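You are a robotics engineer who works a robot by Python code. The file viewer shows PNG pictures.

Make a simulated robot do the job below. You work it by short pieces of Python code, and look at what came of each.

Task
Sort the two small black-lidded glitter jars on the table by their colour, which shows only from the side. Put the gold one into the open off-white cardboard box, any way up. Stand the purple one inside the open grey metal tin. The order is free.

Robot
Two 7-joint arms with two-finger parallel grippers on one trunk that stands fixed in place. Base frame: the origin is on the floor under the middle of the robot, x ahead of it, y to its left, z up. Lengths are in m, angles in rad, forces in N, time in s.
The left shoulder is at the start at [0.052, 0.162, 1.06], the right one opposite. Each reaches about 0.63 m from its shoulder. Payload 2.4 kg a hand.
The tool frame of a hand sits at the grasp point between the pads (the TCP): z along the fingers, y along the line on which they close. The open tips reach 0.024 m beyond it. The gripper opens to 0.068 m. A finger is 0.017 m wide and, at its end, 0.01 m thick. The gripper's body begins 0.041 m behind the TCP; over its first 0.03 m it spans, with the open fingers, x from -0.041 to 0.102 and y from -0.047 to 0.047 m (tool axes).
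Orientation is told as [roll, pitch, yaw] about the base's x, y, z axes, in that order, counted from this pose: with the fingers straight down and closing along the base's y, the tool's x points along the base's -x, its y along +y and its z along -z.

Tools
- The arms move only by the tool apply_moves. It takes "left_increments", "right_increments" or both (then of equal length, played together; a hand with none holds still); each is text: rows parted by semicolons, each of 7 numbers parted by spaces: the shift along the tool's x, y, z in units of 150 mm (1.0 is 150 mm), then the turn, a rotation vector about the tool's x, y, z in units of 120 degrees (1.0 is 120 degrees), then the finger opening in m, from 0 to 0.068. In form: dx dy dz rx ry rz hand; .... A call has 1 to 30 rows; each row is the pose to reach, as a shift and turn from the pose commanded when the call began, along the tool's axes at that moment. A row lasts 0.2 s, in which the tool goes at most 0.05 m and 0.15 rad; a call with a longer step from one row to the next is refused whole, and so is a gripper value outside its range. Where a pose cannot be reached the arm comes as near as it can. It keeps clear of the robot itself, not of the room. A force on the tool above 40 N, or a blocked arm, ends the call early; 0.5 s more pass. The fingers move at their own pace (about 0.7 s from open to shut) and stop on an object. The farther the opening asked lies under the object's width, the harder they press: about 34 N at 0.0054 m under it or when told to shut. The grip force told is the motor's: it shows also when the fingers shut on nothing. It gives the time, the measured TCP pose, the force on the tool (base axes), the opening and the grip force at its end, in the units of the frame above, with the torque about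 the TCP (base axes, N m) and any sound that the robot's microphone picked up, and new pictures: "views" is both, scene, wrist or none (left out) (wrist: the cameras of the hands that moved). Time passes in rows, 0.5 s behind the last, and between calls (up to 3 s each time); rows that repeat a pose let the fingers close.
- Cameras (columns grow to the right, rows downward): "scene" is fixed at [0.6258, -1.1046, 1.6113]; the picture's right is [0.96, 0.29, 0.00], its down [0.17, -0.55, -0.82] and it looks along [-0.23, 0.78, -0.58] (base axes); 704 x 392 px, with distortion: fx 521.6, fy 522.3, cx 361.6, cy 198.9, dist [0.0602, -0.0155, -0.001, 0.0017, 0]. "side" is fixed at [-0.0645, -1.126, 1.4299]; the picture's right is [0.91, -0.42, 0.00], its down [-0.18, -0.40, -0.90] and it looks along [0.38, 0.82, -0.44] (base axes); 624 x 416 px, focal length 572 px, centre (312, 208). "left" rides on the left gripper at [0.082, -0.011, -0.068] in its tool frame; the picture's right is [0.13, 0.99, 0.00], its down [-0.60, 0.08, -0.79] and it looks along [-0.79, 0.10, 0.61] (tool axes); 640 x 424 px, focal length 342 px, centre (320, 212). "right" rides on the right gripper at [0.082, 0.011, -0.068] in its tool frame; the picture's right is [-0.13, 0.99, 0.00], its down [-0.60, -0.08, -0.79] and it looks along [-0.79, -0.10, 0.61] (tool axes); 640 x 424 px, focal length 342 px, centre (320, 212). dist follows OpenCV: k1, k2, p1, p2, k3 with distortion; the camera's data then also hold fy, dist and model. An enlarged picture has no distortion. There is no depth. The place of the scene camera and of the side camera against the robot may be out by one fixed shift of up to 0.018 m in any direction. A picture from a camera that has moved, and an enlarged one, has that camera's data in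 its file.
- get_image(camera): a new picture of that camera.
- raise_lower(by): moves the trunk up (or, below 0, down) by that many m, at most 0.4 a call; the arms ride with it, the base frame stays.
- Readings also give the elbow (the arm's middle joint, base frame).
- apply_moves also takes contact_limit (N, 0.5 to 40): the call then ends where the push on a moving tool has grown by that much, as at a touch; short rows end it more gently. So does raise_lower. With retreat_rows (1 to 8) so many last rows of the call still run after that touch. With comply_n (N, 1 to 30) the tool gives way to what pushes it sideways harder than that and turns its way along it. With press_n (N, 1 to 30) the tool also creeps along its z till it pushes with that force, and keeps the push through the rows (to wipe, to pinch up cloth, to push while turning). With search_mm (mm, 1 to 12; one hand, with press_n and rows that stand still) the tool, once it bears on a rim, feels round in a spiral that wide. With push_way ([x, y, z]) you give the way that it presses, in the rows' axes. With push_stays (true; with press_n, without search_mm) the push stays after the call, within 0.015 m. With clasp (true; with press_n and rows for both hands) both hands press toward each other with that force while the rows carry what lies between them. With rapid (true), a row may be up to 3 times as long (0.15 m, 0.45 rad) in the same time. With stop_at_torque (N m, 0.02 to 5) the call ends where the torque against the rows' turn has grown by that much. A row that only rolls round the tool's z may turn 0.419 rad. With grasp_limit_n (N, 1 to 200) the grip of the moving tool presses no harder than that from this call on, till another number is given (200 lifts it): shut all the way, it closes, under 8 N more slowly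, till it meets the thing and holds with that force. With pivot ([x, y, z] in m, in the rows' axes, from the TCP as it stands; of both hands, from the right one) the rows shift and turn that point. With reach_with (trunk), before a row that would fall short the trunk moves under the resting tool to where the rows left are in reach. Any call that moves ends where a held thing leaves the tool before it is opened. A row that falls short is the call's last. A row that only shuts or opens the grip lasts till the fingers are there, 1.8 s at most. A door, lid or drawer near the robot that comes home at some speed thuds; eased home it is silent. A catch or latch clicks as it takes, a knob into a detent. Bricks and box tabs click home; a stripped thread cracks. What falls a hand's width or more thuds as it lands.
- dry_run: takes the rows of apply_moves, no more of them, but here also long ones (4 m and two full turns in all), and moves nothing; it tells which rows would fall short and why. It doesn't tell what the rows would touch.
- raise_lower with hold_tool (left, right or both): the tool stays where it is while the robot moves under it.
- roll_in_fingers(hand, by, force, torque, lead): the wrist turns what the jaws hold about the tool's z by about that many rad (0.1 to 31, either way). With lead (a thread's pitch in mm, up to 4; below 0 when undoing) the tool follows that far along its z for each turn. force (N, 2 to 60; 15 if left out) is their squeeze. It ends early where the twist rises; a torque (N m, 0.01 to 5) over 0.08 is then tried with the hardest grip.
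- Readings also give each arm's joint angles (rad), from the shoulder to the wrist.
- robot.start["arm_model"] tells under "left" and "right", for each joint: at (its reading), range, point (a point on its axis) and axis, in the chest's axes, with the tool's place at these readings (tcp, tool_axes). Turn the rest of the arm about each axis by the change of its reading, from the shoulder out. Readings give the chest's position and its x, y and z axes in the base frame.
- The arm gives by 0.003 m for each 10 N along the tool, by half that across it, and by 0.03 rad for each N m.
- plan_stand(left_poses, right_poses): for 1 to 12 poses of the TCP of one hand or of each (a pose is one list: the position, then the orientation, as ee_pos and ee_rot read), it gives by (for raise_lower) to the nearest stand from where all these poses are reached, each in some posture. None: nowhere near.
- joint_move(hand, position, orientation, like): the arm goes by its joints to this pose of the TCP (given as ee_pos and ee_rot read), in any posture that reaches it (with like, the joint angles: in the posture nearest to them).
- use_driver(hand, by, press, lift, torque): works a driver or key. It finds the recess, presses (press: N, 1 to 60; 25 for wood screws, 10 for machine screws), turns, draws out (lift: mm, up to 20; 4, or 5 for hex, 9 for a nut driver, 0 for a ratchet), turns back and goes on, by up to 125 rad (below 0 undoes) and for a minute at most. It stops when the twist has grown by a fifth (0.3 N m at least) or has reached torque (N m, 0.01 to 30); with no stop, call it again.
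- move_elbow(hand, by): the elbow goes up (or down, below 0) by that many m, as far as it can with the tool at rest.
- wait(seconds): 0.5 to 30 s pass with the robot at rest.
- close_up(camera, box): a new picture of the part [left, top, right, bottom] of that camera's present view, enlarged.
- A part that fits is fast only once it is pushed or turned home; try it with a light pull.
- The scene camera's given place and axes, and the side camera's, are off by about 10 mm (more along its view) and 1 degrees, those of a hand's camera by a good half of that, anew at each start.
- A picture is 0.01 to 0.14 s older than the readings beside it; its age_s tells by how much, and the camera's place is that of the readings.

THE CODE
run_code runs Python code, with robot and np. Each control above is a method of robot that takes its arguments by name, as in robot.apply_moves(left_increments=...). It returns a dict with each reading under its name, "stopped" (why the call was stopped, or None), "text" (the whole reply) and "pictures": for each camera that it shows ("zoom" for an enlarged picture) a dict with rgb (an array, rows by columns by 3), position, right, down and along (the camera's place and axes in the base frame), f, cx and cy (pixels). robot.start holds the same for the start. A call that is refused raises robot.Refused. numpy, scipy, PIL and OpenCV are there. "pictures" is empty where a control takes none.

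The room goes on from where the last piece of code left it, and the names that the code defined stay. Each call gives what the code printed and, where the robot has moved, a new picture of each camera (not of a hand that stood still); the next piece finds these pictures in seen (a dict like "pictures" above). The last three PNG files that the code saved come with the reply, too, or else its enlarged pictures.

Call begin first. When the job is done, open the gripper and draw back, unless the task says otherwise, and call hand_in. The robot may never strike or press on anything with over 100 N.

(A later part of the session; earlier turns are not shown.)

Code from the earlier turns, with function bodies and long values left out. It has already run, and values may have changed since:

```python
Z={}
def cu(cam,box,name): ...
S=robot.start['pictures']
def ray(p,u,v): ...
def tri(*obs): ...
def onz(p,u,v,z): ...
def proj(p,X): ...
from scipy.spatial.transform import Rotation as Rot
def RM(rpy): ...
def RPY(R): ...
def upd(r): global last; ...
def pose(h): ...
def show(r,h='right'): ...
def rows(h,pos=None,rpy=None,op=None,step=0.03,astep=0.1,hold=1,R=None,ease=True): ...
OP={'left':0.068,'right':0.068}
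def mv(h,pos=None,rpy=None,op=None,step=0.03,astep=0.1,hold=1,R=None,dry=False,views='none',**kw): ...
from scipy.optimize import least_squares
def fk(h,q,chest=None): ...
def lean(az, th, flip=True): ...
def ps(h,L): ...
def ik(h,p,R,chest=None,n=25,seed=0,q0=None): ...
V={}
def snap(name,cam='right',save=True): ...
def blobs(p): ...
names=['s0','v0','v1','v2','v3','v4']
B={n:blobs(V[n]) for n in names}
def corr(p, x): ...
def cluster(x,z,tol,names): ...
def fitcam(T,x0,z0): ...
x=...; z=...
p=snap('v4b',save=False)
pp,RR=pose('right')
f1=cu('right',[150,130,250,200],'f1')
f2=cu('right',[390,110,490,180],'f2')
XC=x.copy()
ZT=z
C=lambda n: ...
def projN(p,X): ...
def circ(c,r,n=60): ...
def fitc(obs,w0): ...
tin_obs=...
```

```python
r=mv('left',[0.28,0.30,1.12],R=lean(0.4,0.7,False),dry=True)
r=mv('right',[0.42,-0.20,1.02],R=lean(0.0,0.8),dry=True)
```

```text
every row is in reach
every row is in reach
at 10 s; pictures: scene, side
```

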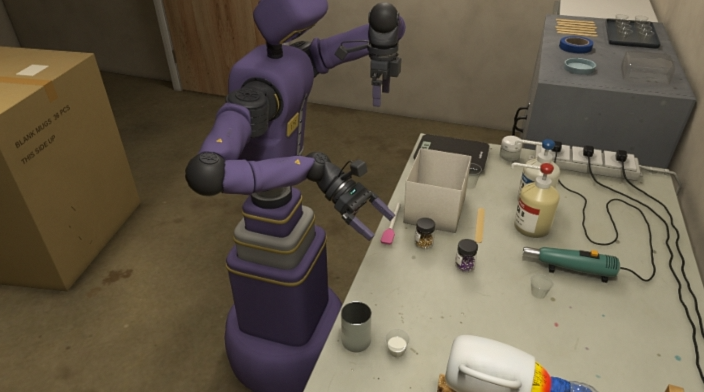

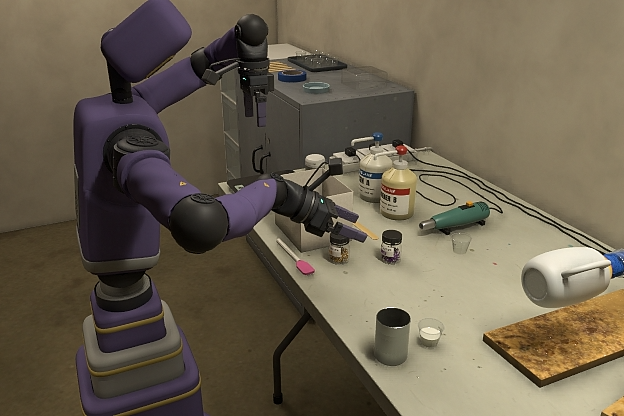

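```python
r=mv('left',[0.28,0.30,1.12],R=lean(0.4,0.7,False))
r=mv('right',[0.42,-0.20,1.08],R=lean(0.0,0.8))
r=upd(robot.raise_lower(by=-0.1));print(r['text'])
```

```text
stopped None | pos [0.2788, 0.3012, 1.1186] rot [-0.004, -0.7, 0.402] F [-0.3, -0.6, 0.2] open 0.0679 grip 0.1
  joints [2.569, 1.452, -1.415, 2.234, 1.621, -2.011, 1.063] elbow [0.0848, 0.398, 1.0964] chest [0.0373, -0.0015, 1.0547]
  > left joints allow a turn about the tool's z of: [0.873, -1.92]
stopped None | pos [0.4186, -0.201, 1.0785] rot [-0.001, 0.8, 3.138] F [-0.7, 0.1, 0.4] open 0.0679 grip 0.1
  joints [2.035, 1.103, -1.342, 2.053, 1.293, -1.496, -2.201] elbow [0.1733, -0.3612, 1.1055] chest [0.0368, 0.0004, 1.0597]
  > right joints allow a turn about the tool's z of: [5.236, -0.698]
time: 18.8
left_ee_pos: [0.2826, 0.3007, 1.0161]
left_ee_rot: [-0.002, -0.694, 0.401]
left_contact_force: [-0.2, -0.5, 0.2]
left_torque: [-0.02, 0.01, -0.03]
left_opening: 0.0679
left_grasp_force: 0.0
left_joint angles: [2.934, 1.485, -1.674, 2.279, 1.676, -2.016, 1.08]
left_elbow: [0.0915, 0.3995, 0.9945]
right_ee_pos: [0.4186, -0.2024, 0.9824]
right_ee_rot: [-0.003, 0.803, 3.136]
right_contact_force: [-0.6, 0.2, -0.2]
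right_torque: [0.02, -0.02, -0.02]
right_opening: 0.0679
right_grasp_force: 0.1
right_joint angles: [1.742, 1.049, -0.836, 2.129, 1.223, -1.738, -2.238]
right_elbow: [0.2078, -0.3595, 0.9641]
trunk travel left (down, up): [-0.168, 0.681]
chest position: [0.0555, 0.0009, 0.9586]
chest axes: [[0.9771, -0.0001, -0.213], [0.0, 1.0, -0.0003], [0.213, 0.0003, 0.9771]]
at 19 s; pictures: scene, right, left, side
```

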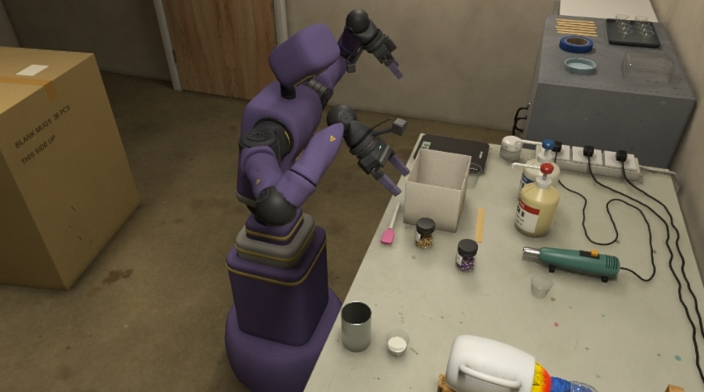

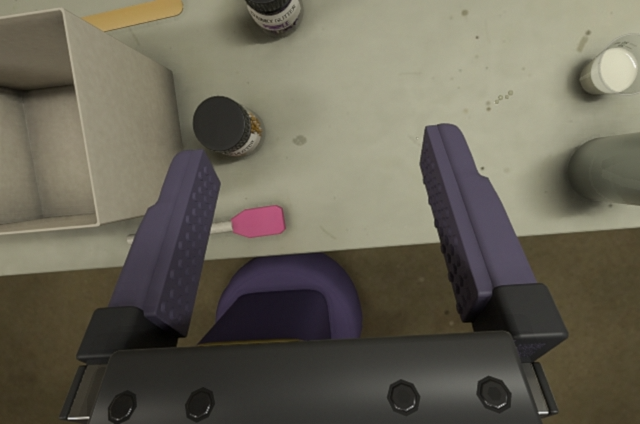

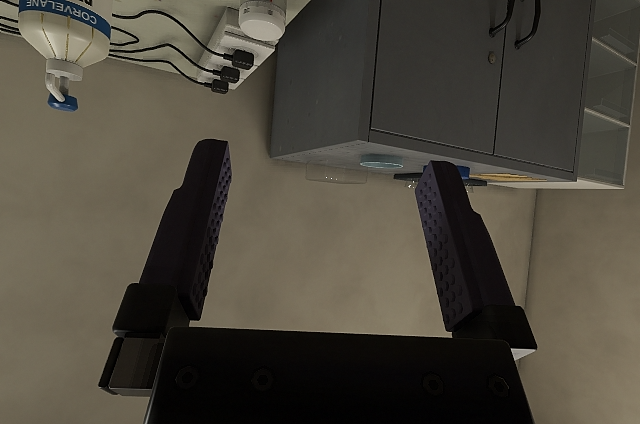

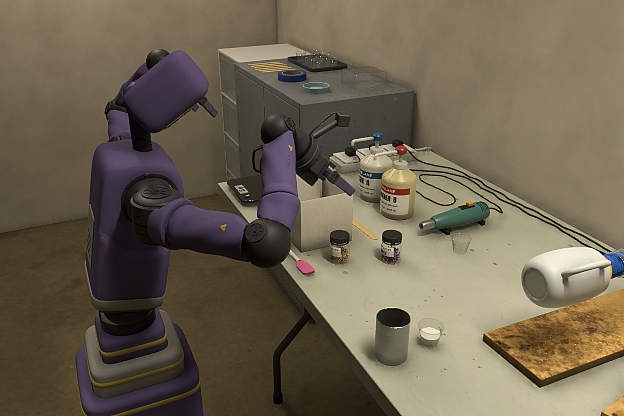

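```python
V['v5']=seen['right']
r=mv('right',[0.47,-0.12,0.97],R=lean(0.0,0.85));snap('v6')
r=mv('right',[0.47,0.0,1.0],R=lean(0.2,0.85),dry=True)
r=mv('right',[0.47,0.0,1.0],R=lean(0.2,0.85));snap('v7')
```

```text
stopped None | pos [0.4704, -0.1195, 0.9674] rot [0.004, 0.843, -3.136] F [0.7, 0.3, -0.9] open 0.0679 grip 0.0
  joints [1.772, 0.688, -1.005, 1.948, 0.962, -1.737, -2.124] elbow [0.268, -0.2956, 0.9653] chest [0.0565, 0.0009, 0.9582]
  > right joints allow a turn about the tool's z of: [1.92, -0.873]
every row is in reach
stopped None | pos [0.472, 0.0003, 1.0003] rot [0.005, 0.855, -2.944] F [-0.7, 0.1, -0.7] open 0.0679 grip 0.1
  joints [1.908, 0.298, -1.056, 1.698, 0.956, -1.723, -2.142] elbow [0.3027, -0.2121, 0.9962] chest [0.0559, 0.0014, 0.9581]
  > right joints allow a turn about the tool's z of: [1.92, -0.873]
at 22 s; pictures: scene, right, side, v6.png, v7.png
```

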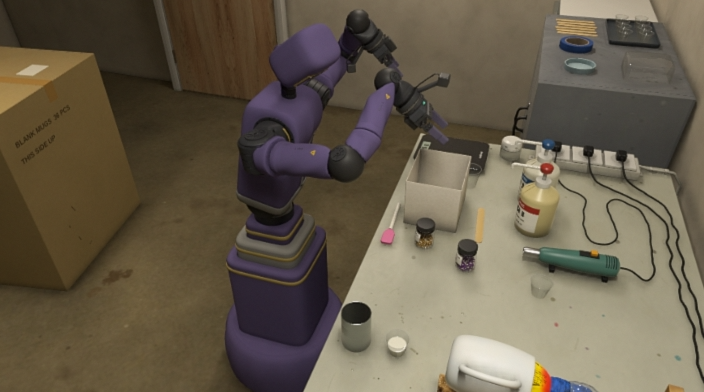

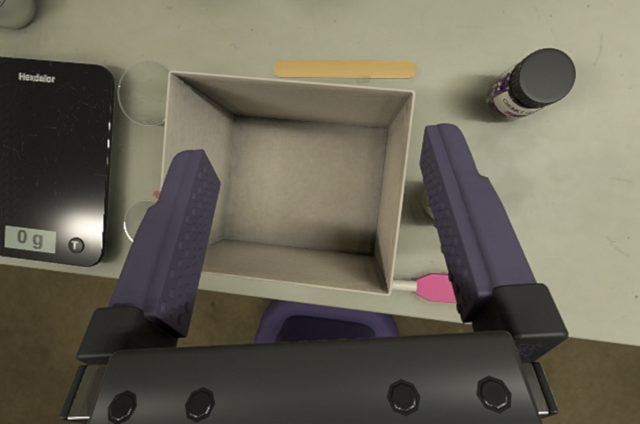

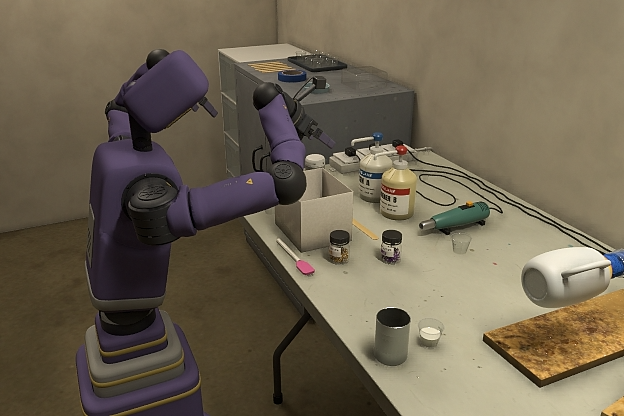

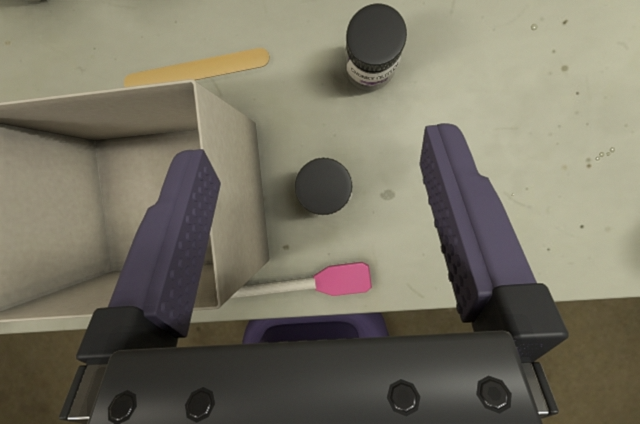

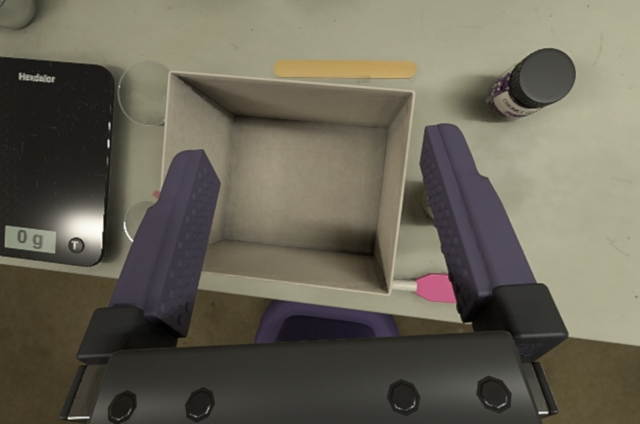

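```python
print('far right',tri((C('v5'),64,9),(C('v6'),194,81),(C('v7'),415,91)))
print('near right',tri((C('v5'),98,226),(C('v6'),217,308),(C('v7'),391,294)))
print('far left',onz(C('v7'),169,71,0.866))
print('floor FL',tri((C('v5'),22,92),(C('v6'),98,140),(C('v7'),235,117)))
print('floor', [onz(C('v7'),u,v,0.73) for u,v in [(235,117),(388,128),(374,254),(222,240)]])
print('gold',tri((C('v0'),108,221),(C('v4'),58,243),(C('v5'),220,124),(C('v6'),323.5,186)))
print('purple',tri((C('v0'),93,107),(C('v4'),88,91),(C('v6'),376,34),(C('v7'),547.5,76)))
print(fitc([(C('v6'),[(294.5,186),(352.5,186),(323.5,157),(323.5,215)]),(C('v5'),[(193,124),(247,124),(220,96),(220,152)])],[0.48,-0.11,0.79,0.022]))
print('spot',tri((C('v0'),0,0),(C('v5'),299,140),(C('v6'),388,195))[0],tri((C('v1'),81,264),(C('v5'),299,140),(C('v6'),388,195)))
for th in [0.2,0.3,0.4,0.5]:
    print(th,ps('right',[([0.483,-0.112,0.81],lean(0,th)),([0.483,-0.112,0.97],lean(0,th))]),[ps('right',[([0.49,0.04,0.81],lean(az,th)),([0.49,0.04,0.97],lean(az,th))]) for az in (0,0.5,0.9,1.57)])
```

```text
far right (array([ 0.5492, -0.0449,  0.8637]), [0.0006, 0.0004, 0.001])
near right (array([ 0.4126, -0.0433,  0.8643]), [0.0006, 0.0007, 0.0004])
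far left [0.5493 0.122  0.866 ]
floor FL (array([0.5497, 0.1204, 0.7326]), [0.0012, 0.0025, 0.0027])
floor [array([0.5475, 0.122 , 0.73  ]), array([ 0.5487, -0.042 ,  0.73  ]), array([ 0.4154, -0.0414,  0.73  ]), array([0.4125, 0.126 , 0.73  ])]
gold (array([ 0.4822, -0.1102,  0.7951]), [0.0018, 0.0007, 0.0011, 0.0006])
purple (array([ 0.5913, -0.161 ,  0.7948]), [0.0024, 0.0013, 0.0008, 0.0029])
(array([ 0.4815, -0.1094,  0.7929,  0.023 ]), np.float64(0.0003))
spot [ 0.4861 -0.2017  0.9846] (array([ 0.4686, -0.1658,  0.7259]), [0.0008, 0.0009, 0.0009])
0.2 by: 0.0 ['by: None', 'by: None', 'by: None', 'by: None']
0.3 by: 0.0 ['by: None', 'by: None', 'by: None', 'by: None']
0.4 by: 0.1 ['by: 0.1', 'by: 0.0', 'by: 0.1', 'by: None']
0.5 by: 0.0 ['by: 0.0', 'by: 0.0', 'by: 0.0', 'by: None']
at 22 s; pictures: scene, side
```

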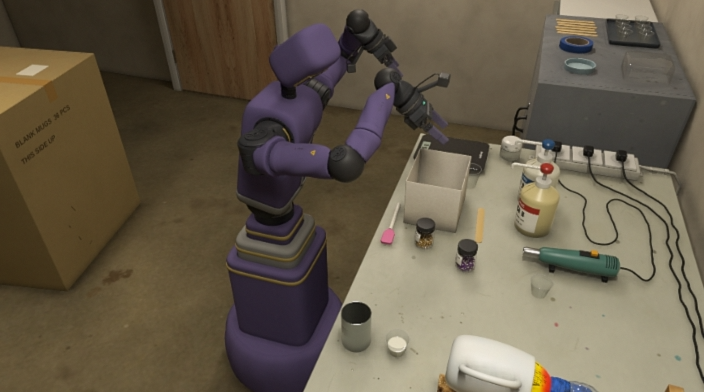

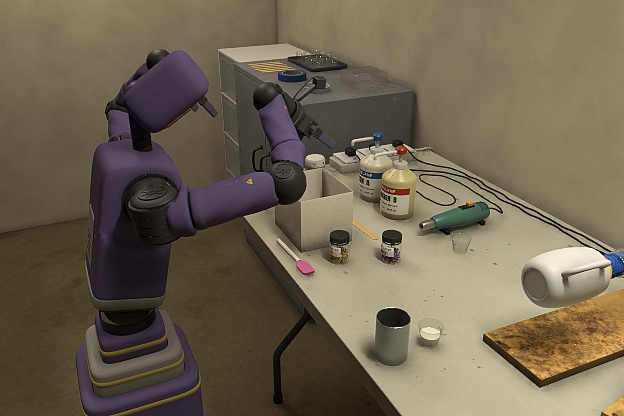

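```python
r=mv('right',[0.47,-0.112,0.96],R=lean(0.0,0.7))
r=mv('right',[0.474,-0.112,0.88],R=lean(0.0,0.4),dry=True)
r=mv('right',[0.474,-0.112,0.88],R=lean(0.0,0.4))
def path_rows(h,L,op,step=0.03,astep=0.1):
    p0,Rc=pose(h);pa,Ra=p0,Rc;out=[]
    for p,R in L:
        p=np.array(p,float);w=Rot.from_matrix(Ra.T@R).as_rotvec()
        n=max(1,int(np.ceil(max(np.linalg.norm(p-pa)/step,np.linalg.norm(w)/astep))))
        for i in range(1,n+1):
            pi=pa+(p-pa)*i/n;Ri=Ra@Rot.from_rotvec(w*i/n).as_matrix()
            out.append(' '.join('%.5f'%x for x in list(Rc.T@(pi-p0)/0.15)+list(Rot.from_matrix(Rc.T@Ri).as_rotvec()/np.radians(120)))+' %.4f'%op)
        pa,Ra=p,R
    return ';'.join(out)
L=[([0.474,-0.11,0.805],lean(0,0.4)),([0.474,-0.11,0.975],lean(0,0.55)),([0.495,0.035,0.975],lean(0.15,0.55)),([0.50,0.035,0.90],lean(0.15,0.4)),([0.50,0.035,0.805],lean(0.15,0.4))]
print(robot.dry_run(right_increments=path_rows('right',L,0.068))['text'])
```

```text
stopped None | pos [0.4721, -0.1125, 0.9616] rot [-0.003, 0.7, -3.139] F [0.2, 0.2, -0.5] open 0.0679 grip 0.0
  joints [1.794, 0.621, -1.0, 1.827, 1.063, -1.801, -2.159] elbow [0.2785, -0.28, 0.9716] chest [0.0572, 0.0011, 0.9574]
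  > right joints allow a turn about the tool's z of: [1.745, -0.873]
every row is in reach
stopped None | pos [0.4697, -0.1132, 0.8784] rot [0.002, 0.403, -3.138] F [0.7, -0.4, 0.1] open 0.0679 grip 0.0
  joints [1.649, 0.595, -1.059, 1.714, 1.15, -1.799, -2.189] elbow [0.2828, -0.2786, 0.9407] chest [0.0573, 0.0012, 0.9574]
  > right joints allow a turn about the tool's z of: [1.92, -0.873]
every row is in reach
at 25 s; pictures: scene, right, side
```

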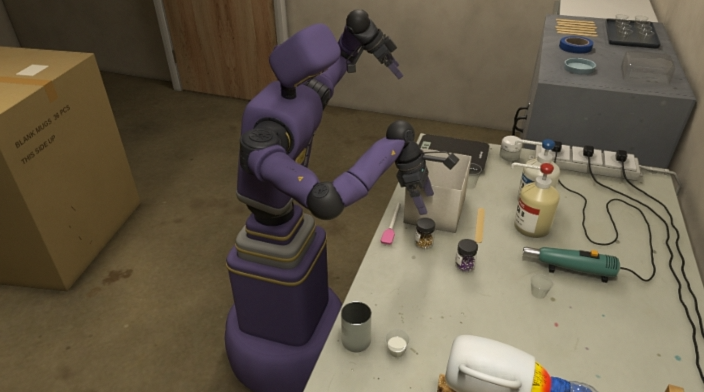

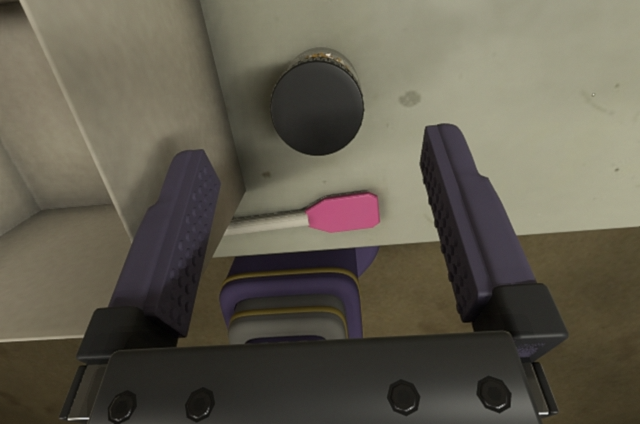

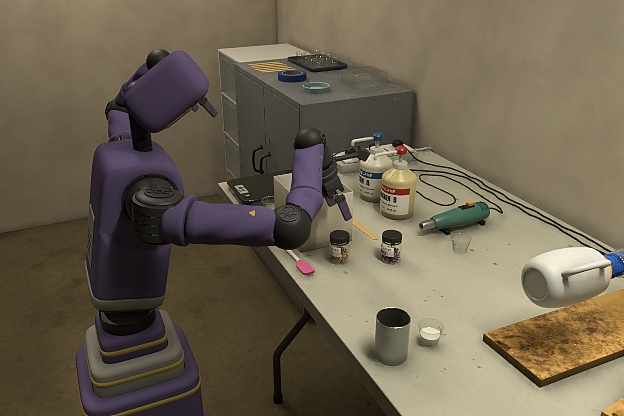

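```python
V['v8']=seen['right']
print(fitc([(C('v6'),[(294.5,186),(352.5,186),(323.5,157),(323.5,215)]),(C('v5'),[(193,124),(247,124),(220,96),(220,152)]),(C('v8'),[(271,108),(364,108),(317,62),(318,155)])],[0.48,-0.11,0.79,0.022]))
print([onz(C('v8'),u,v,0.794) for u,v in [(271,108),(364,108),(317,62),(318,155)]])
r=mv('right',[0.475,-0.110,0.83],R=lean(0.0,0.4),step=0.015,contact_limit=5)
cu('side',[290,170,400,280],'sz')
```

```text
(array([ 0.4807, -0.1104,  0.7968,  0.0224]), np.float64(0.0015))
[array([ 0.4836, -0.0884,  0.794 ]), array([ 0.4784, -0.1328,  0.794 ]), array([ 0.5011, -0.1131,  0.794 ]), array([ 0.4575, -0.1079,  0.794 ])]
stopped None | pos [0.4762, -0.1089, 0.8304] rot [-0.003, 0.394, -3.139] F [0.8, -0.6, 0.1] open 0.0679 grip 0.1
  joints [1.541, 0.604, -1.108, 1.717, 1.072, -1.695, -2.185] elbow [0.278, -0.279, 0.918] chest [0.0574, 0.0012, 0.9574]
  > right joints allow a turn about the tool's z of: [5.411, -0.873]
at 28 s; pictures: scene, right, side, sz.png
```

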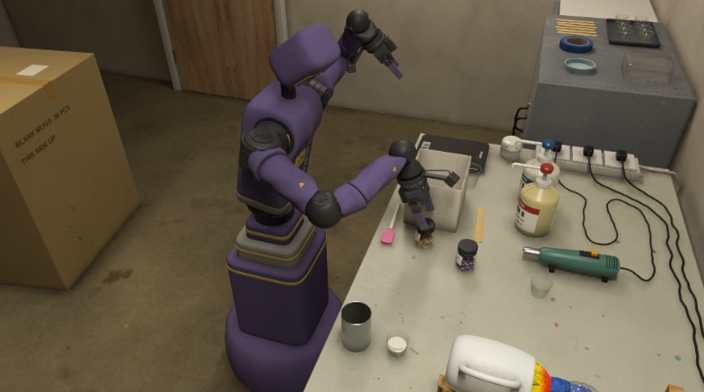

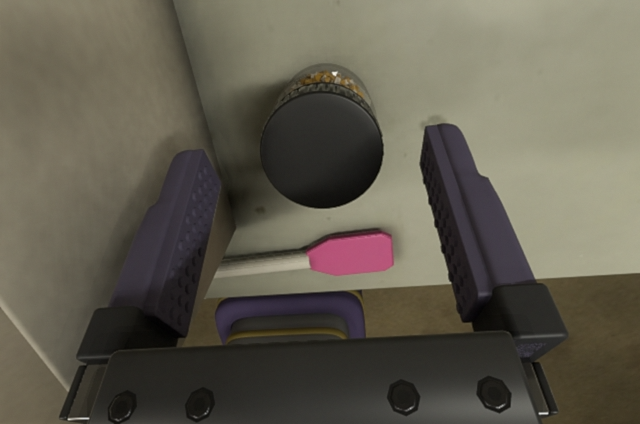

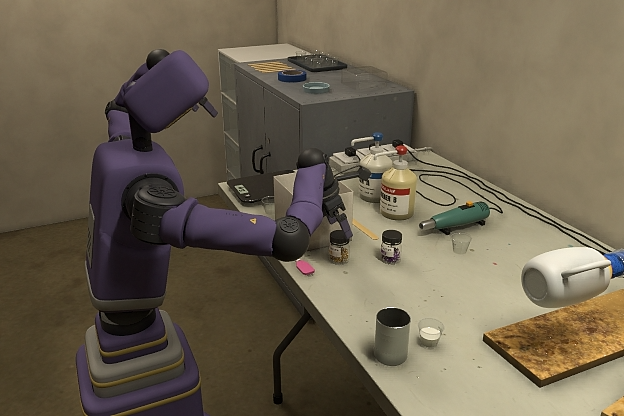

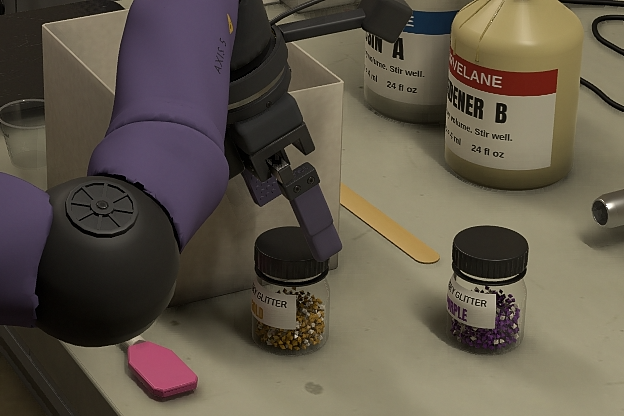

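```python
V['v9']=seen['right']
o9=(C('v9'),[(260,150),(383.5,150),(322,92.5),(322,208)])
print(fitc([(C('v6'),[(294.5,186),(352.5,186),(323.5,157),(323.5,215)]),(C('v8'),[(271,108),(364,108),(317,62),(318,155)]),o9],[0.48,-0.11,0.79,0.022]))
print(np.mean([onz(o9[0],u,v,0.795) for u,v in o9[1]],0))
r=mv('right',[0.474,-0.110,0.804],R=lean(0.0,0.4),step=0.01,contact_limit=5)
cu('side',[310,205,380,275],'sz');cu('scene',[395,195,465,260],'cz')
```

```text
(array([ 0.4811, -0.1107,  0.8015,  0.0214]), np.float64(0.0014))
[ 0.4796   -0.110825  0.795   ]
stopped None | pos [0.4743, -0.1104, 0.8052] rot [-0.006, 0.4, 3.136] F [-0.3, -0.2, 0.6] open 0.0679 grip 0.0
  joints [1.475, 0.62, -1.136, 1.74, 1.016, -1.634, -2.159] elbow [0.2723, -0.2819, 0.9028] chest [0.0573, 0.0012, 0.9574]
  > right joints allow a turn about the tool's z of: [5.585, -0.873]
at 29 s; pictures: scene, right, side, sz.png, cz.png
```

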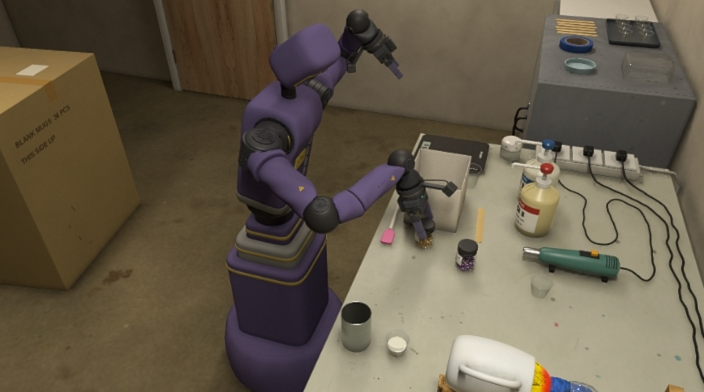

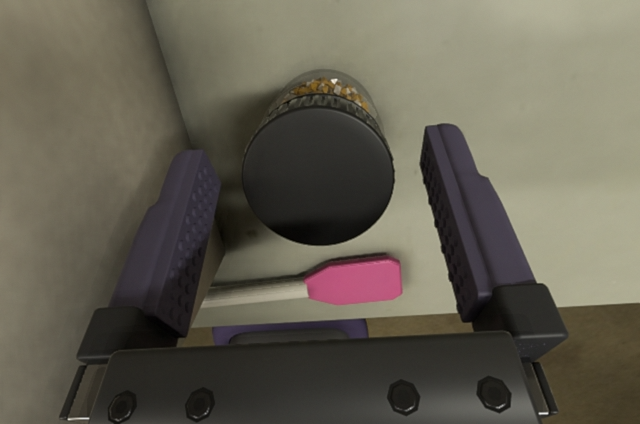

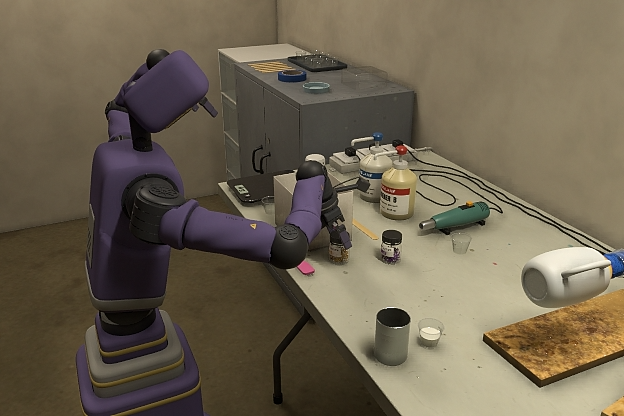

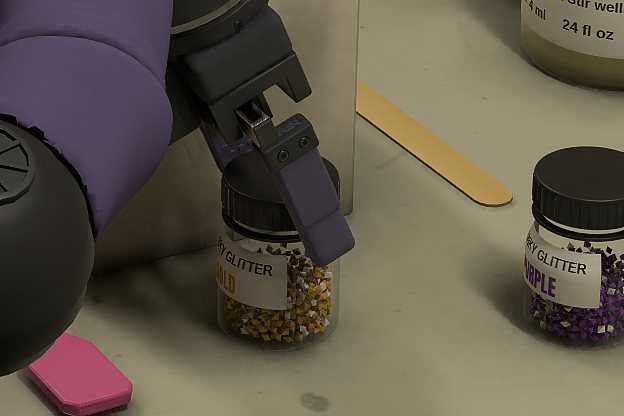

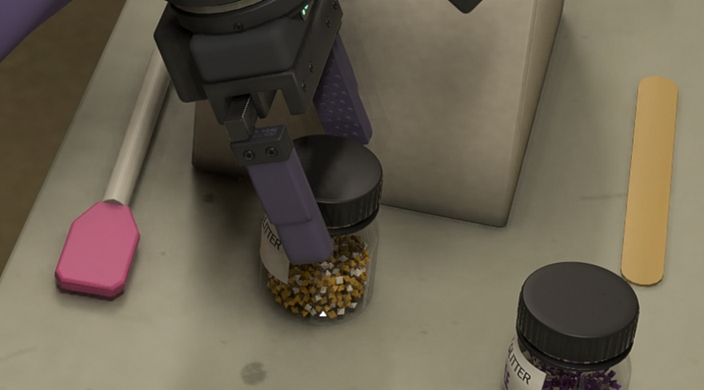

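```python
V['v10']=seen['right']
def grip(h,op,n=1,**kw):
    OP[h]=op
    r=upd(robot.apply_moves(**{h+'_increments':';'.join(['0 0 0 0 0 0 %.4f'%op]*n)},views='none',**kw));show(r,h);return r
r=grip('right',0.0,n=6,grasp_limit_n=18)
cu('side',[310,205,380,275],'sz');cu('scene',[395,195,465,260],'cz')
```

```text
stopped None | pos [0.4741, -0.11, 0.8057] rot [0.006, 0.404, 3.139] F [-0.6, -1.4, 2.1] open 0.0446 grip 16.5
  joints [1.478, 0.614, -1.14, 1.74, 1.009, -1.641, -2.157] elbow [0.2718, -0.2801, 0.8987] chest [0.0569, 0.0011, 0.9574]
  > right joints allow a turn about the tool's z of: [5.585, -0.873]
at 32 s; pictures: scene, right, side, sz.png, cz.png
```

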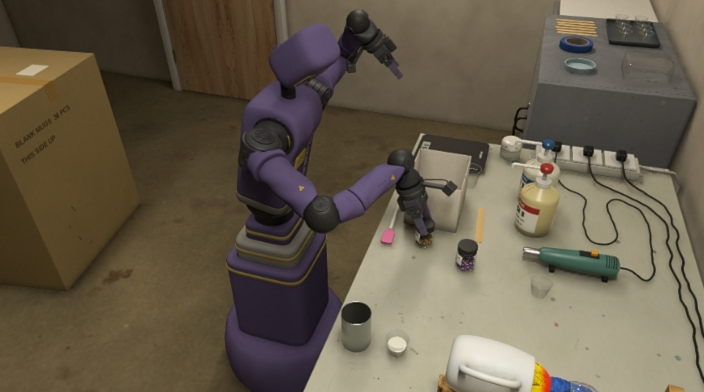

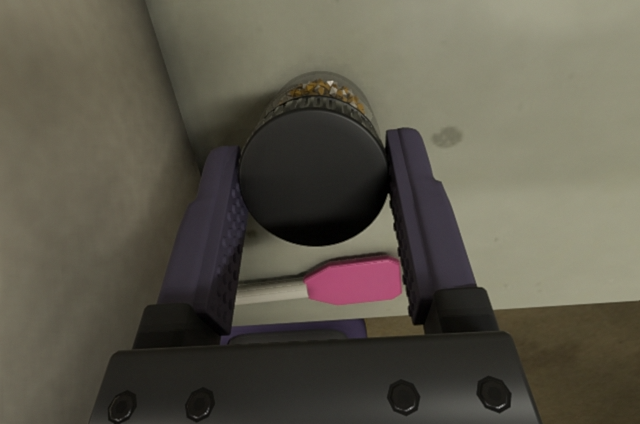

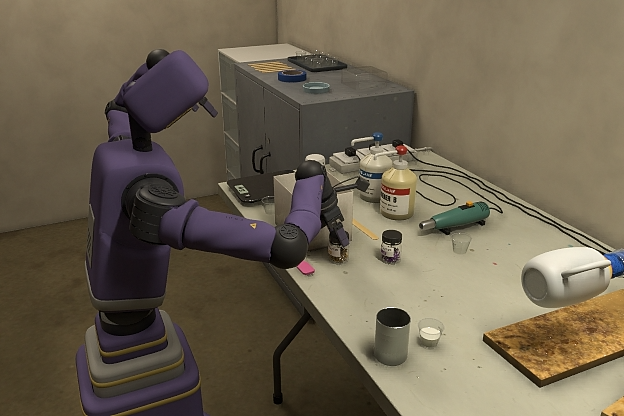

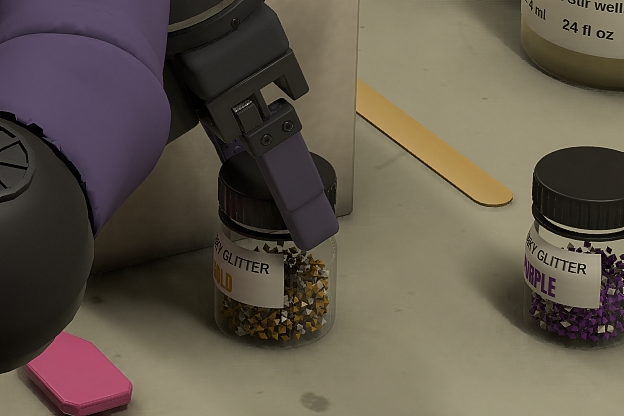

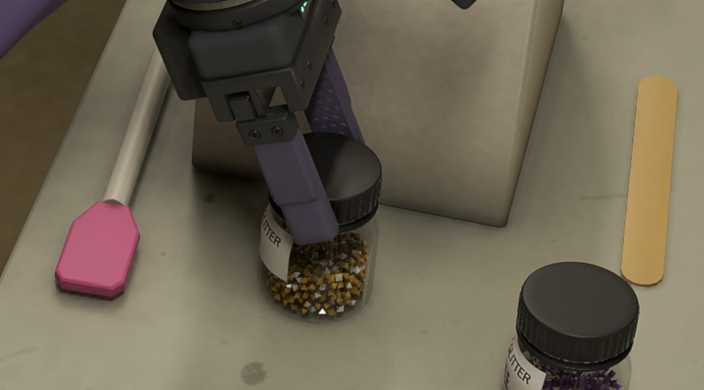

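```python
V['g0']=seen['right'];Pg=pose('right')
r=mv('right',[0.474,-0.111,0.85],R=lean(0.0,0.4),step=0.012)
r=mv('right',[0.474,-0.111,0.975],R=lean(0.0,0.52),step=0.025)
```

```text
stopped None | pos [0.4743, -0.1112, 0.8477] rot [-0.004, 0.399, 3.135] F [0.2, 0.2, -0.3] open 0.0446 grip 16.3
  joints [1.576, 0.6, -1.086, 1.721, 1.096, -1.737, -2.176] elbow [0.2763, -0.2794, 0.9249] chest [0.0573, 0.0012, 0.9574]
  > right joints allow a turn about the tool's z of: [5.411, -0.873]
stopped None | pos [0.471, -0.1112, 0.9753] rot [-0.003, 0.52, -3.142] F [0.1, 0.3, -1.0] open 0.0446 grip 16.9
  joints [1.997, 0.576, -1.159, 1.602, 1.314, -1.806, -2.201] elbow [0.2798, -0.2731, 1.0052] chest [0.0566, 0.0008, 0.9553]
  > right joints allow a turn about the tool's z of: [5.236, -0.698]
at 36 s; pictures: scene, right, side
```

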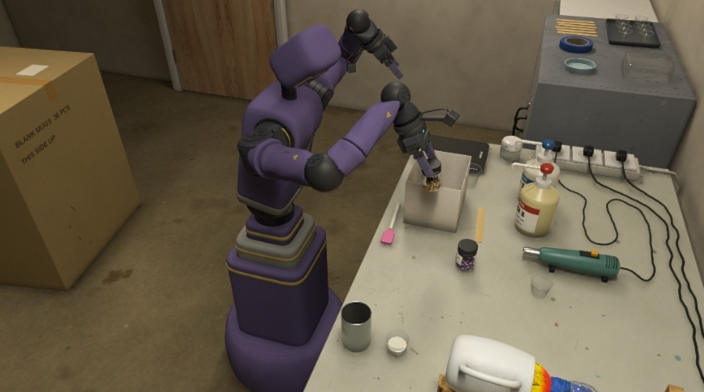

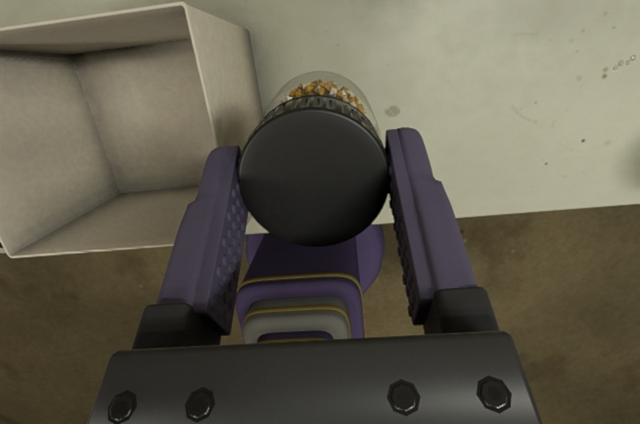

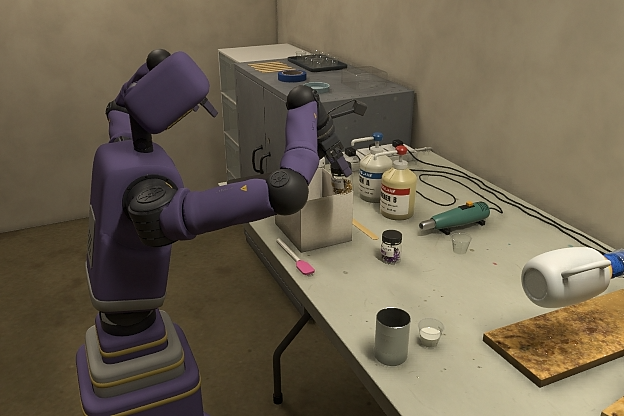

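```python
r=mv('right',[0.495,0.035,0.975],R=lean(0.15,0.55),step=0.025)
r=mv('right',[0.499,0.038,0.885],R=lean(0.15,0.4),step=0.015,contact_limit=5)
cu('side',[230,120,390,260],'sz');cu('scene',[360,100,510,240],'cz')
```

```text
stopped None | pos [0.4985, 0.0345, 0.9751] rot [0.006, 0.546, -2.987] F [0.1, -1.1, -1.9] open 0.0446 grip 16.7
  joints [2.044, 0.054, -1.218, 1.134, 1.206, -1.676, -2.272] elbow [0.3009, -0.1512, 1.0197] chest [0.057, 0.0016, 0.9548]
  > right joints allow a turn about the tool's z of: [5.585, -0.698]
stopped None | pos [0.4977, 0.0388, 0.8843] rot [-0.003, 0.4, -2.993] F [0.5, -0.4, -0.4] open 0.0446 grip 16.4
  joints [1.848, 0.063, -1.276, 1.175, 1.185, -1.623, -2.236] elbow [0.3112, -0.152, 0.9743] chest [0.0571, 0.0017, 0.9547]
  > right joints allow a turn about the tool's z of: [5.76, -0.698]
at 42 s; pictures: scene, right, side, sz.png, cz.png
```

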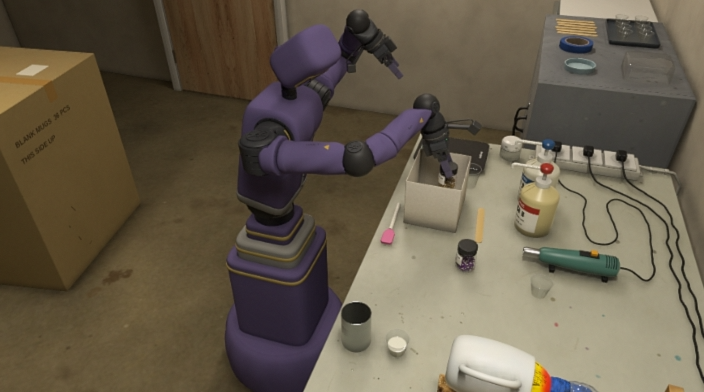

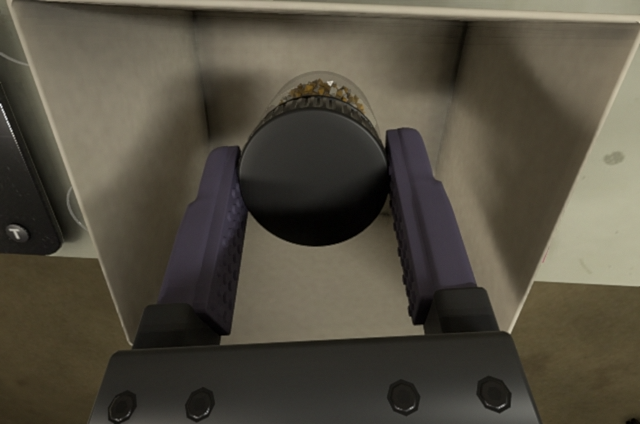

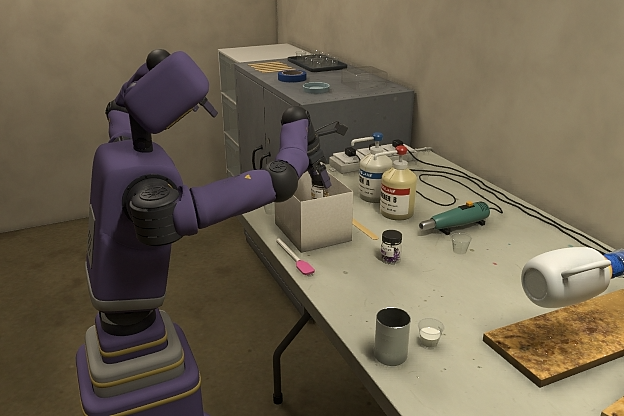

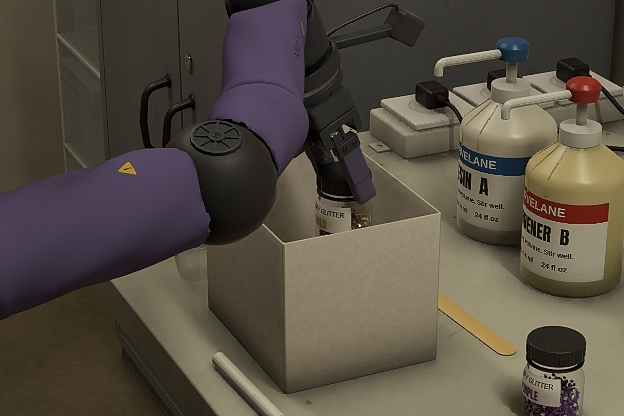

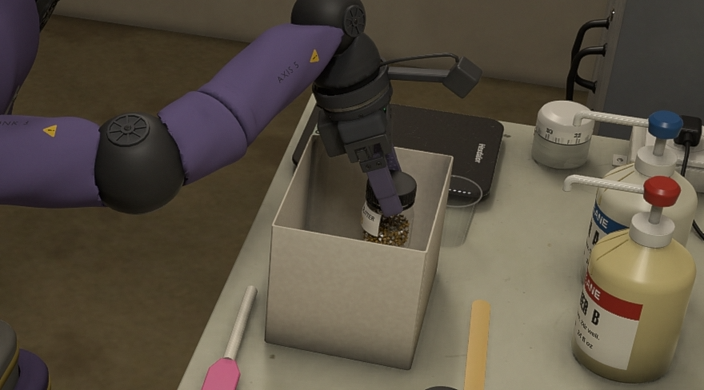

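```python
r=mv('right',[0.502,0.039,0.822],R=lean(0.15,0.4),step=0.01,contact_limit=4)
if not r['stopped']:
    r=mv('right',[0.502,0.039,0.803],R=lean(0.15,0.4),step=0.0015,contact_limit=3)
cu('side',[230,120,390,260],'sz');cu('scene',[360,100,510,240],'cz')
```

```text
stopped None | pos [0.5011, 0.0401, 0.8218] rot [-0.004, 0.403, -2.994] F [-0.3, 0.4, -0.8] open 0.0446 grip 16.7
  joints [1.735, 0.087, -1.377, 1.215, 1.127, -1.491, -2.19] elbow [0.3105, -0.1566, 0.9436] chest [0.058, 0.0021, 0.9556]
  > right joints allow a turn about the tool's z of: [5.76, -0.698]
stopped stopped in row 14 (right hand): the force on the tool changed by as much as was asked; the commanded pose now lies on the row's line, as far along as the tool got | pos [0.5011, 0.0388, 0.8079] rot [-0.004, 0.403, -2.992] F [-0.7, 0.3, 0.2] open 0.0446 grip 16.4
  joints [1.705, 0.094, -1.391, 1.222, 1.105, -1.466, -2.183] elbow [0.3138, -0.1595, 0.9369] chest [0.0579, 0.002, 0.9556]
  > right joints allow a turn about the tool's z of: [5.76, -0.873]
  > stopped in row 14 (right hand): the force on the tool changed by as much as was asked; the commanded pose now lies on the row's line, as far along as the tool got
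at 48 s; pictures: scene, right, side, sz.png, cz.png
```

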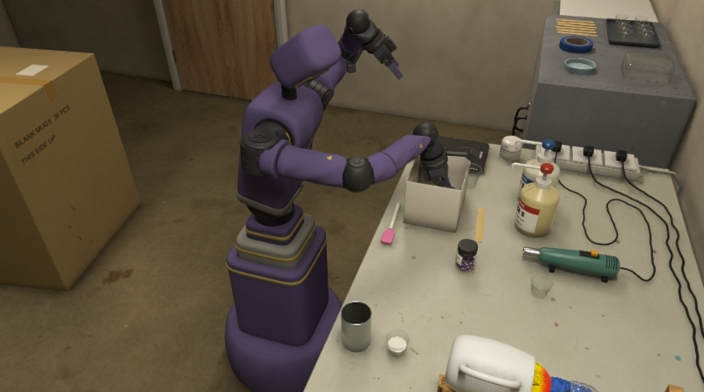

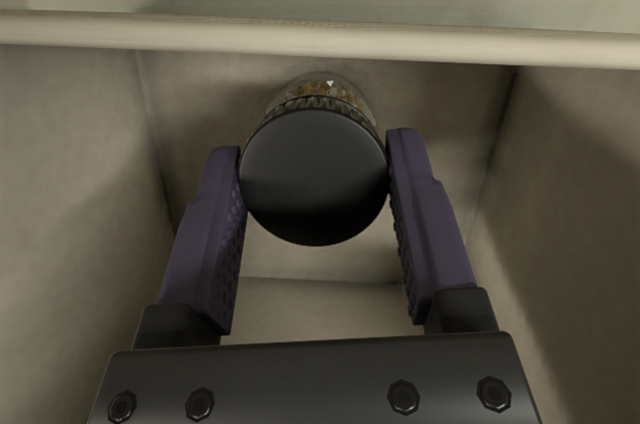

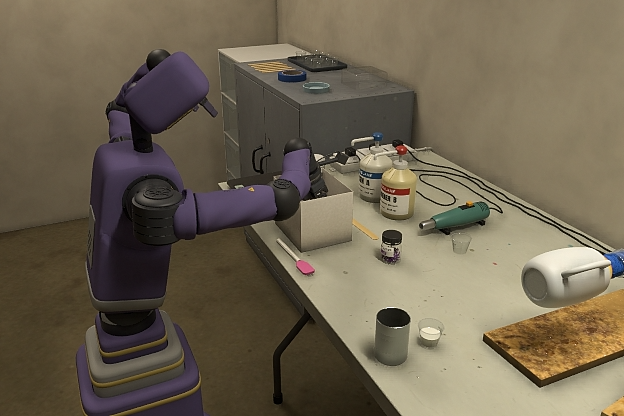

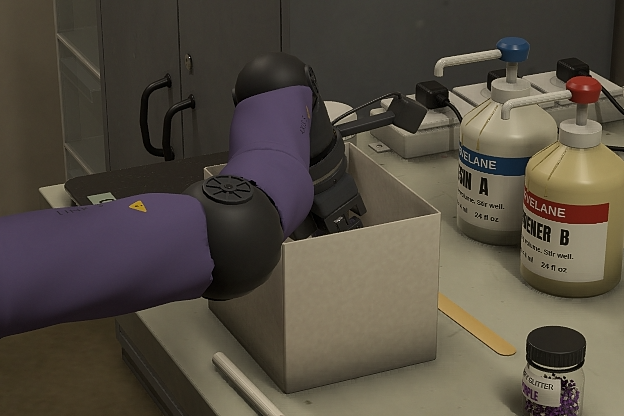

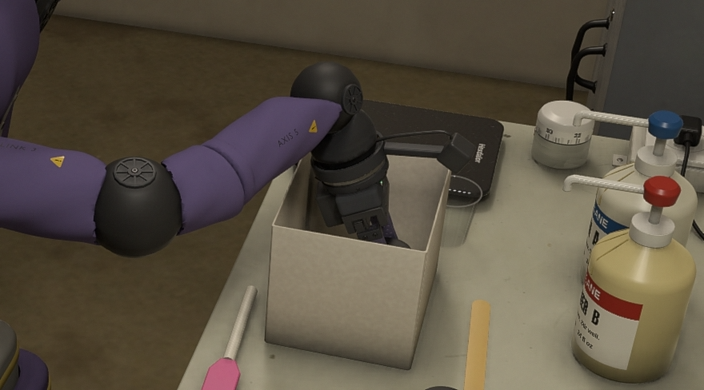

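```python
r=grip('right',0.064,n=4)
r=mv('right',[0.499,0.039,0.90],R=lean(0.15,0.4),step=0.015,contact_limit=6)
if not r['stopped']:
    r=mv('right',[0.48,0.02,0.98],R=lean(0.15,0.8),step=0.025)
```

```text
stopped None | pos [0.5013, 0.0389, 0.8076] rot [-0.002, 0.402, -2.991] F [1.4, 0.5, -0.5] open 0.0637 grip 0.1
  joints [1.703, 0.089, -1.391, 1.215, 1.105, -1.464, -2.187] elbow [0.3115, -0.1569, 0.9374] chest [0.0579, 0.002, 0.9556]
  > right joints allow a turn about the tool's z of: [5.76, -0.873]
stopped None | pos [0.5004, 0.0373, 0.8988] rot [0.007, 0.404, -2.989] F [0.4, 0.1, -0.4] open 0.0637 grip 0.1
  joints [1.899, 0.035, -1.278, 1.101, 1.215, -1.637, -2.278] elbow [0.3091, -0.1458, 0.9889] chest [0.0578, 0.0021, 0.9556]
  > right joints allow a turn about the tool's z of: [5.76, -0.698]
stopped None | pos [0.48, 0.0215, 0.9811] rot [-0.005, 0.791, -2.991] F [0.0, -0.7, -0.5] open 0.0637 grip 0.1
  joints [2.0, 0.239, -1.225, 1.58, 1.049, -1.635, -2.049] elbow [0.3036, -0.1932, 1.0114] chest [0.0576, 0.0018, 0.9556]
  > right joints allow a turn about the tool's z of: [5.411, -1.047]
at 55 s; pictures: scene, right, side
```

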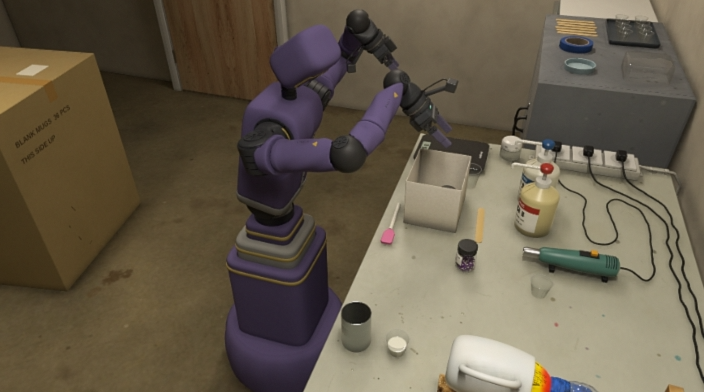

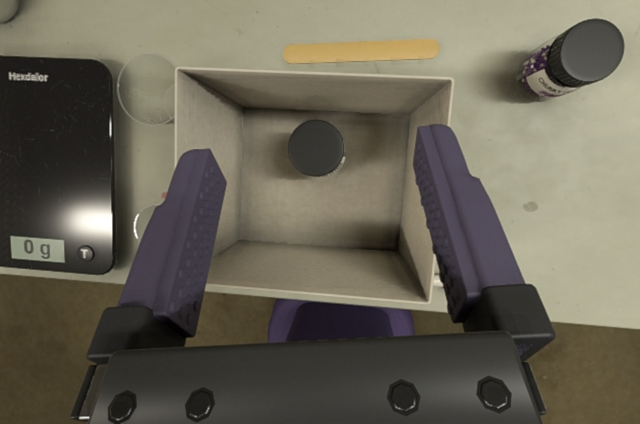

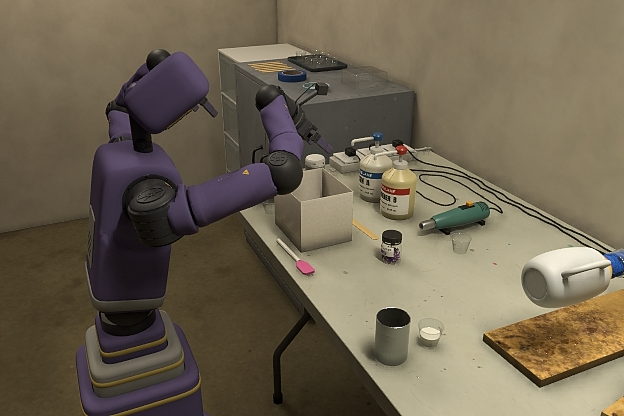

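```python
V['v11']=seen['right']
print('box corners now',[onz(C('v11'),u,v,0.864) for u,v in [(176,68),(454,77),(430,303)]])
r=mv('right',[0.53,-0.16,0.96],R=lean(0.0,0.7),op=0.068,step=0.03)
for th in (0.4,0.5,0.6):
    L=[([0.58,-0.161,0.88],lean(0,th)),([0.583,-0.161,0.81],lean(0,th)),([0.58,-0.161,0.88],lean(0,th)),([0.48,-0.30,0.92],lean(-0.3,th)),([0.402,-0.445,0.92],lean(-0.55,th)),([0.402,-0.445,0.83],lean(-0.55,th))]
    print(th,robot.dry_run(right_increments=path_rows('right',L,0.068,step=0.04,astep=0.14))['text'])
```

```text
box corners now [array([0.5493, 0.1231, 0.864 ]), array([ 0.5487, -0.0433,  0.864 ]), array([ 0.4127, -0.0419,  0.864 ])]
stopped None | pos [0.5294, -0.1609, 0.96] rot [0.002, 0.705, 3.137] F [-0.4, -0.5, 0.2] open 0.0676 grip 0.0
  joints [1.937, 0.682, -1.206, 1.503, 1.145, -1.534, -2.389] elbow [0.2704, -0.294, 0.9876] chest [0.0583, 0.001, 0.9508]
  > right joints allow a turn about the tool's z of: [6.283, -0.524]
0.4 every row is in reach
0.5 every row is in reach
0.6 every row is in reach
at 58 s; pictures: scene, right, side
```

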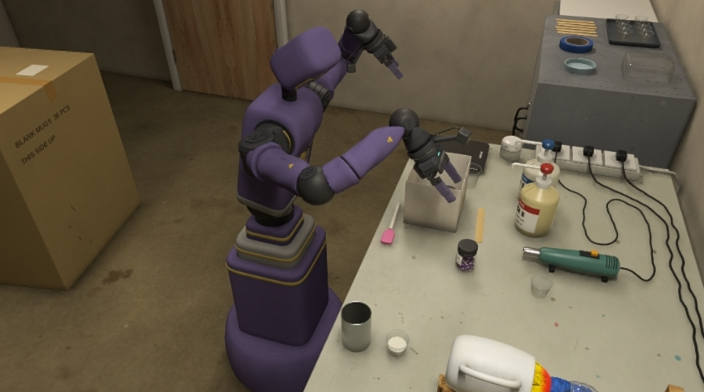

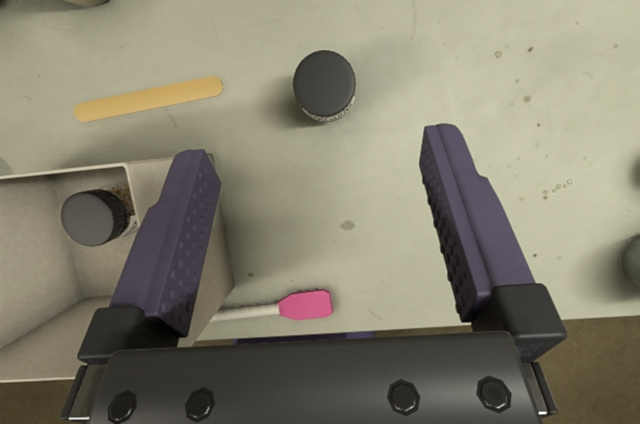

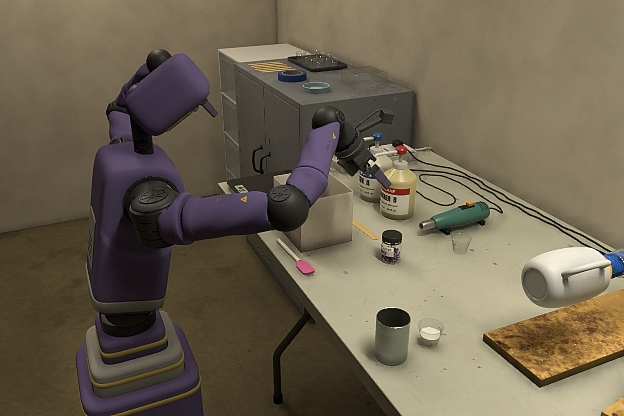

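```python
V['v12']=seen['right']
TH=0.5;AZ=-0.55
r=mv('right',[0.402,-0.445,0.93],R=lean(AZ,TH),step=0.03);snap('v13')
r=mv('right',[0.402,-0.445,0.865],R=lean(AZ,TH),step=0.015,contact_limit=5);snap('v14')
cu('side',[350,260,450,375],'sz')
```

```text
stopped None | pos [0.4029, -0.4436, 0.9308] rot [0.0, 0.498, 2.597] F [-0.4, 0.2, 0.2] open 0.0676 grip 0.1
  joints [1.838, 1.388, -1.1, 1.487, 1.243, -1.674, -2.597] elbow [0.1384, -0.3914, 0.9685] chest [0.0555, -0.0007, 0.9571]
  > right joints allow a turn about the tool's z of: [5.585, -0.349]
stopped None | pos [0.4033, -0.4457, 0.8633] rot [-0.001, 0.499, 2.587] F [-0.4, -0.5, 0.1] open 0.0676 grip 0.0
  joints [1.646, 1.489, -1.182, 1.593, 1.265, -1.421, -2.501] elbow [0.1169, -0.3961, 0.958] chest [0.0554, -0.0007, 0.9571]
  > right joints allow a turn about the tool's z of: [5.411, -0.349]
at 65 s; pictures: scene, right, side, v13.png, v14.png, sz.png
```

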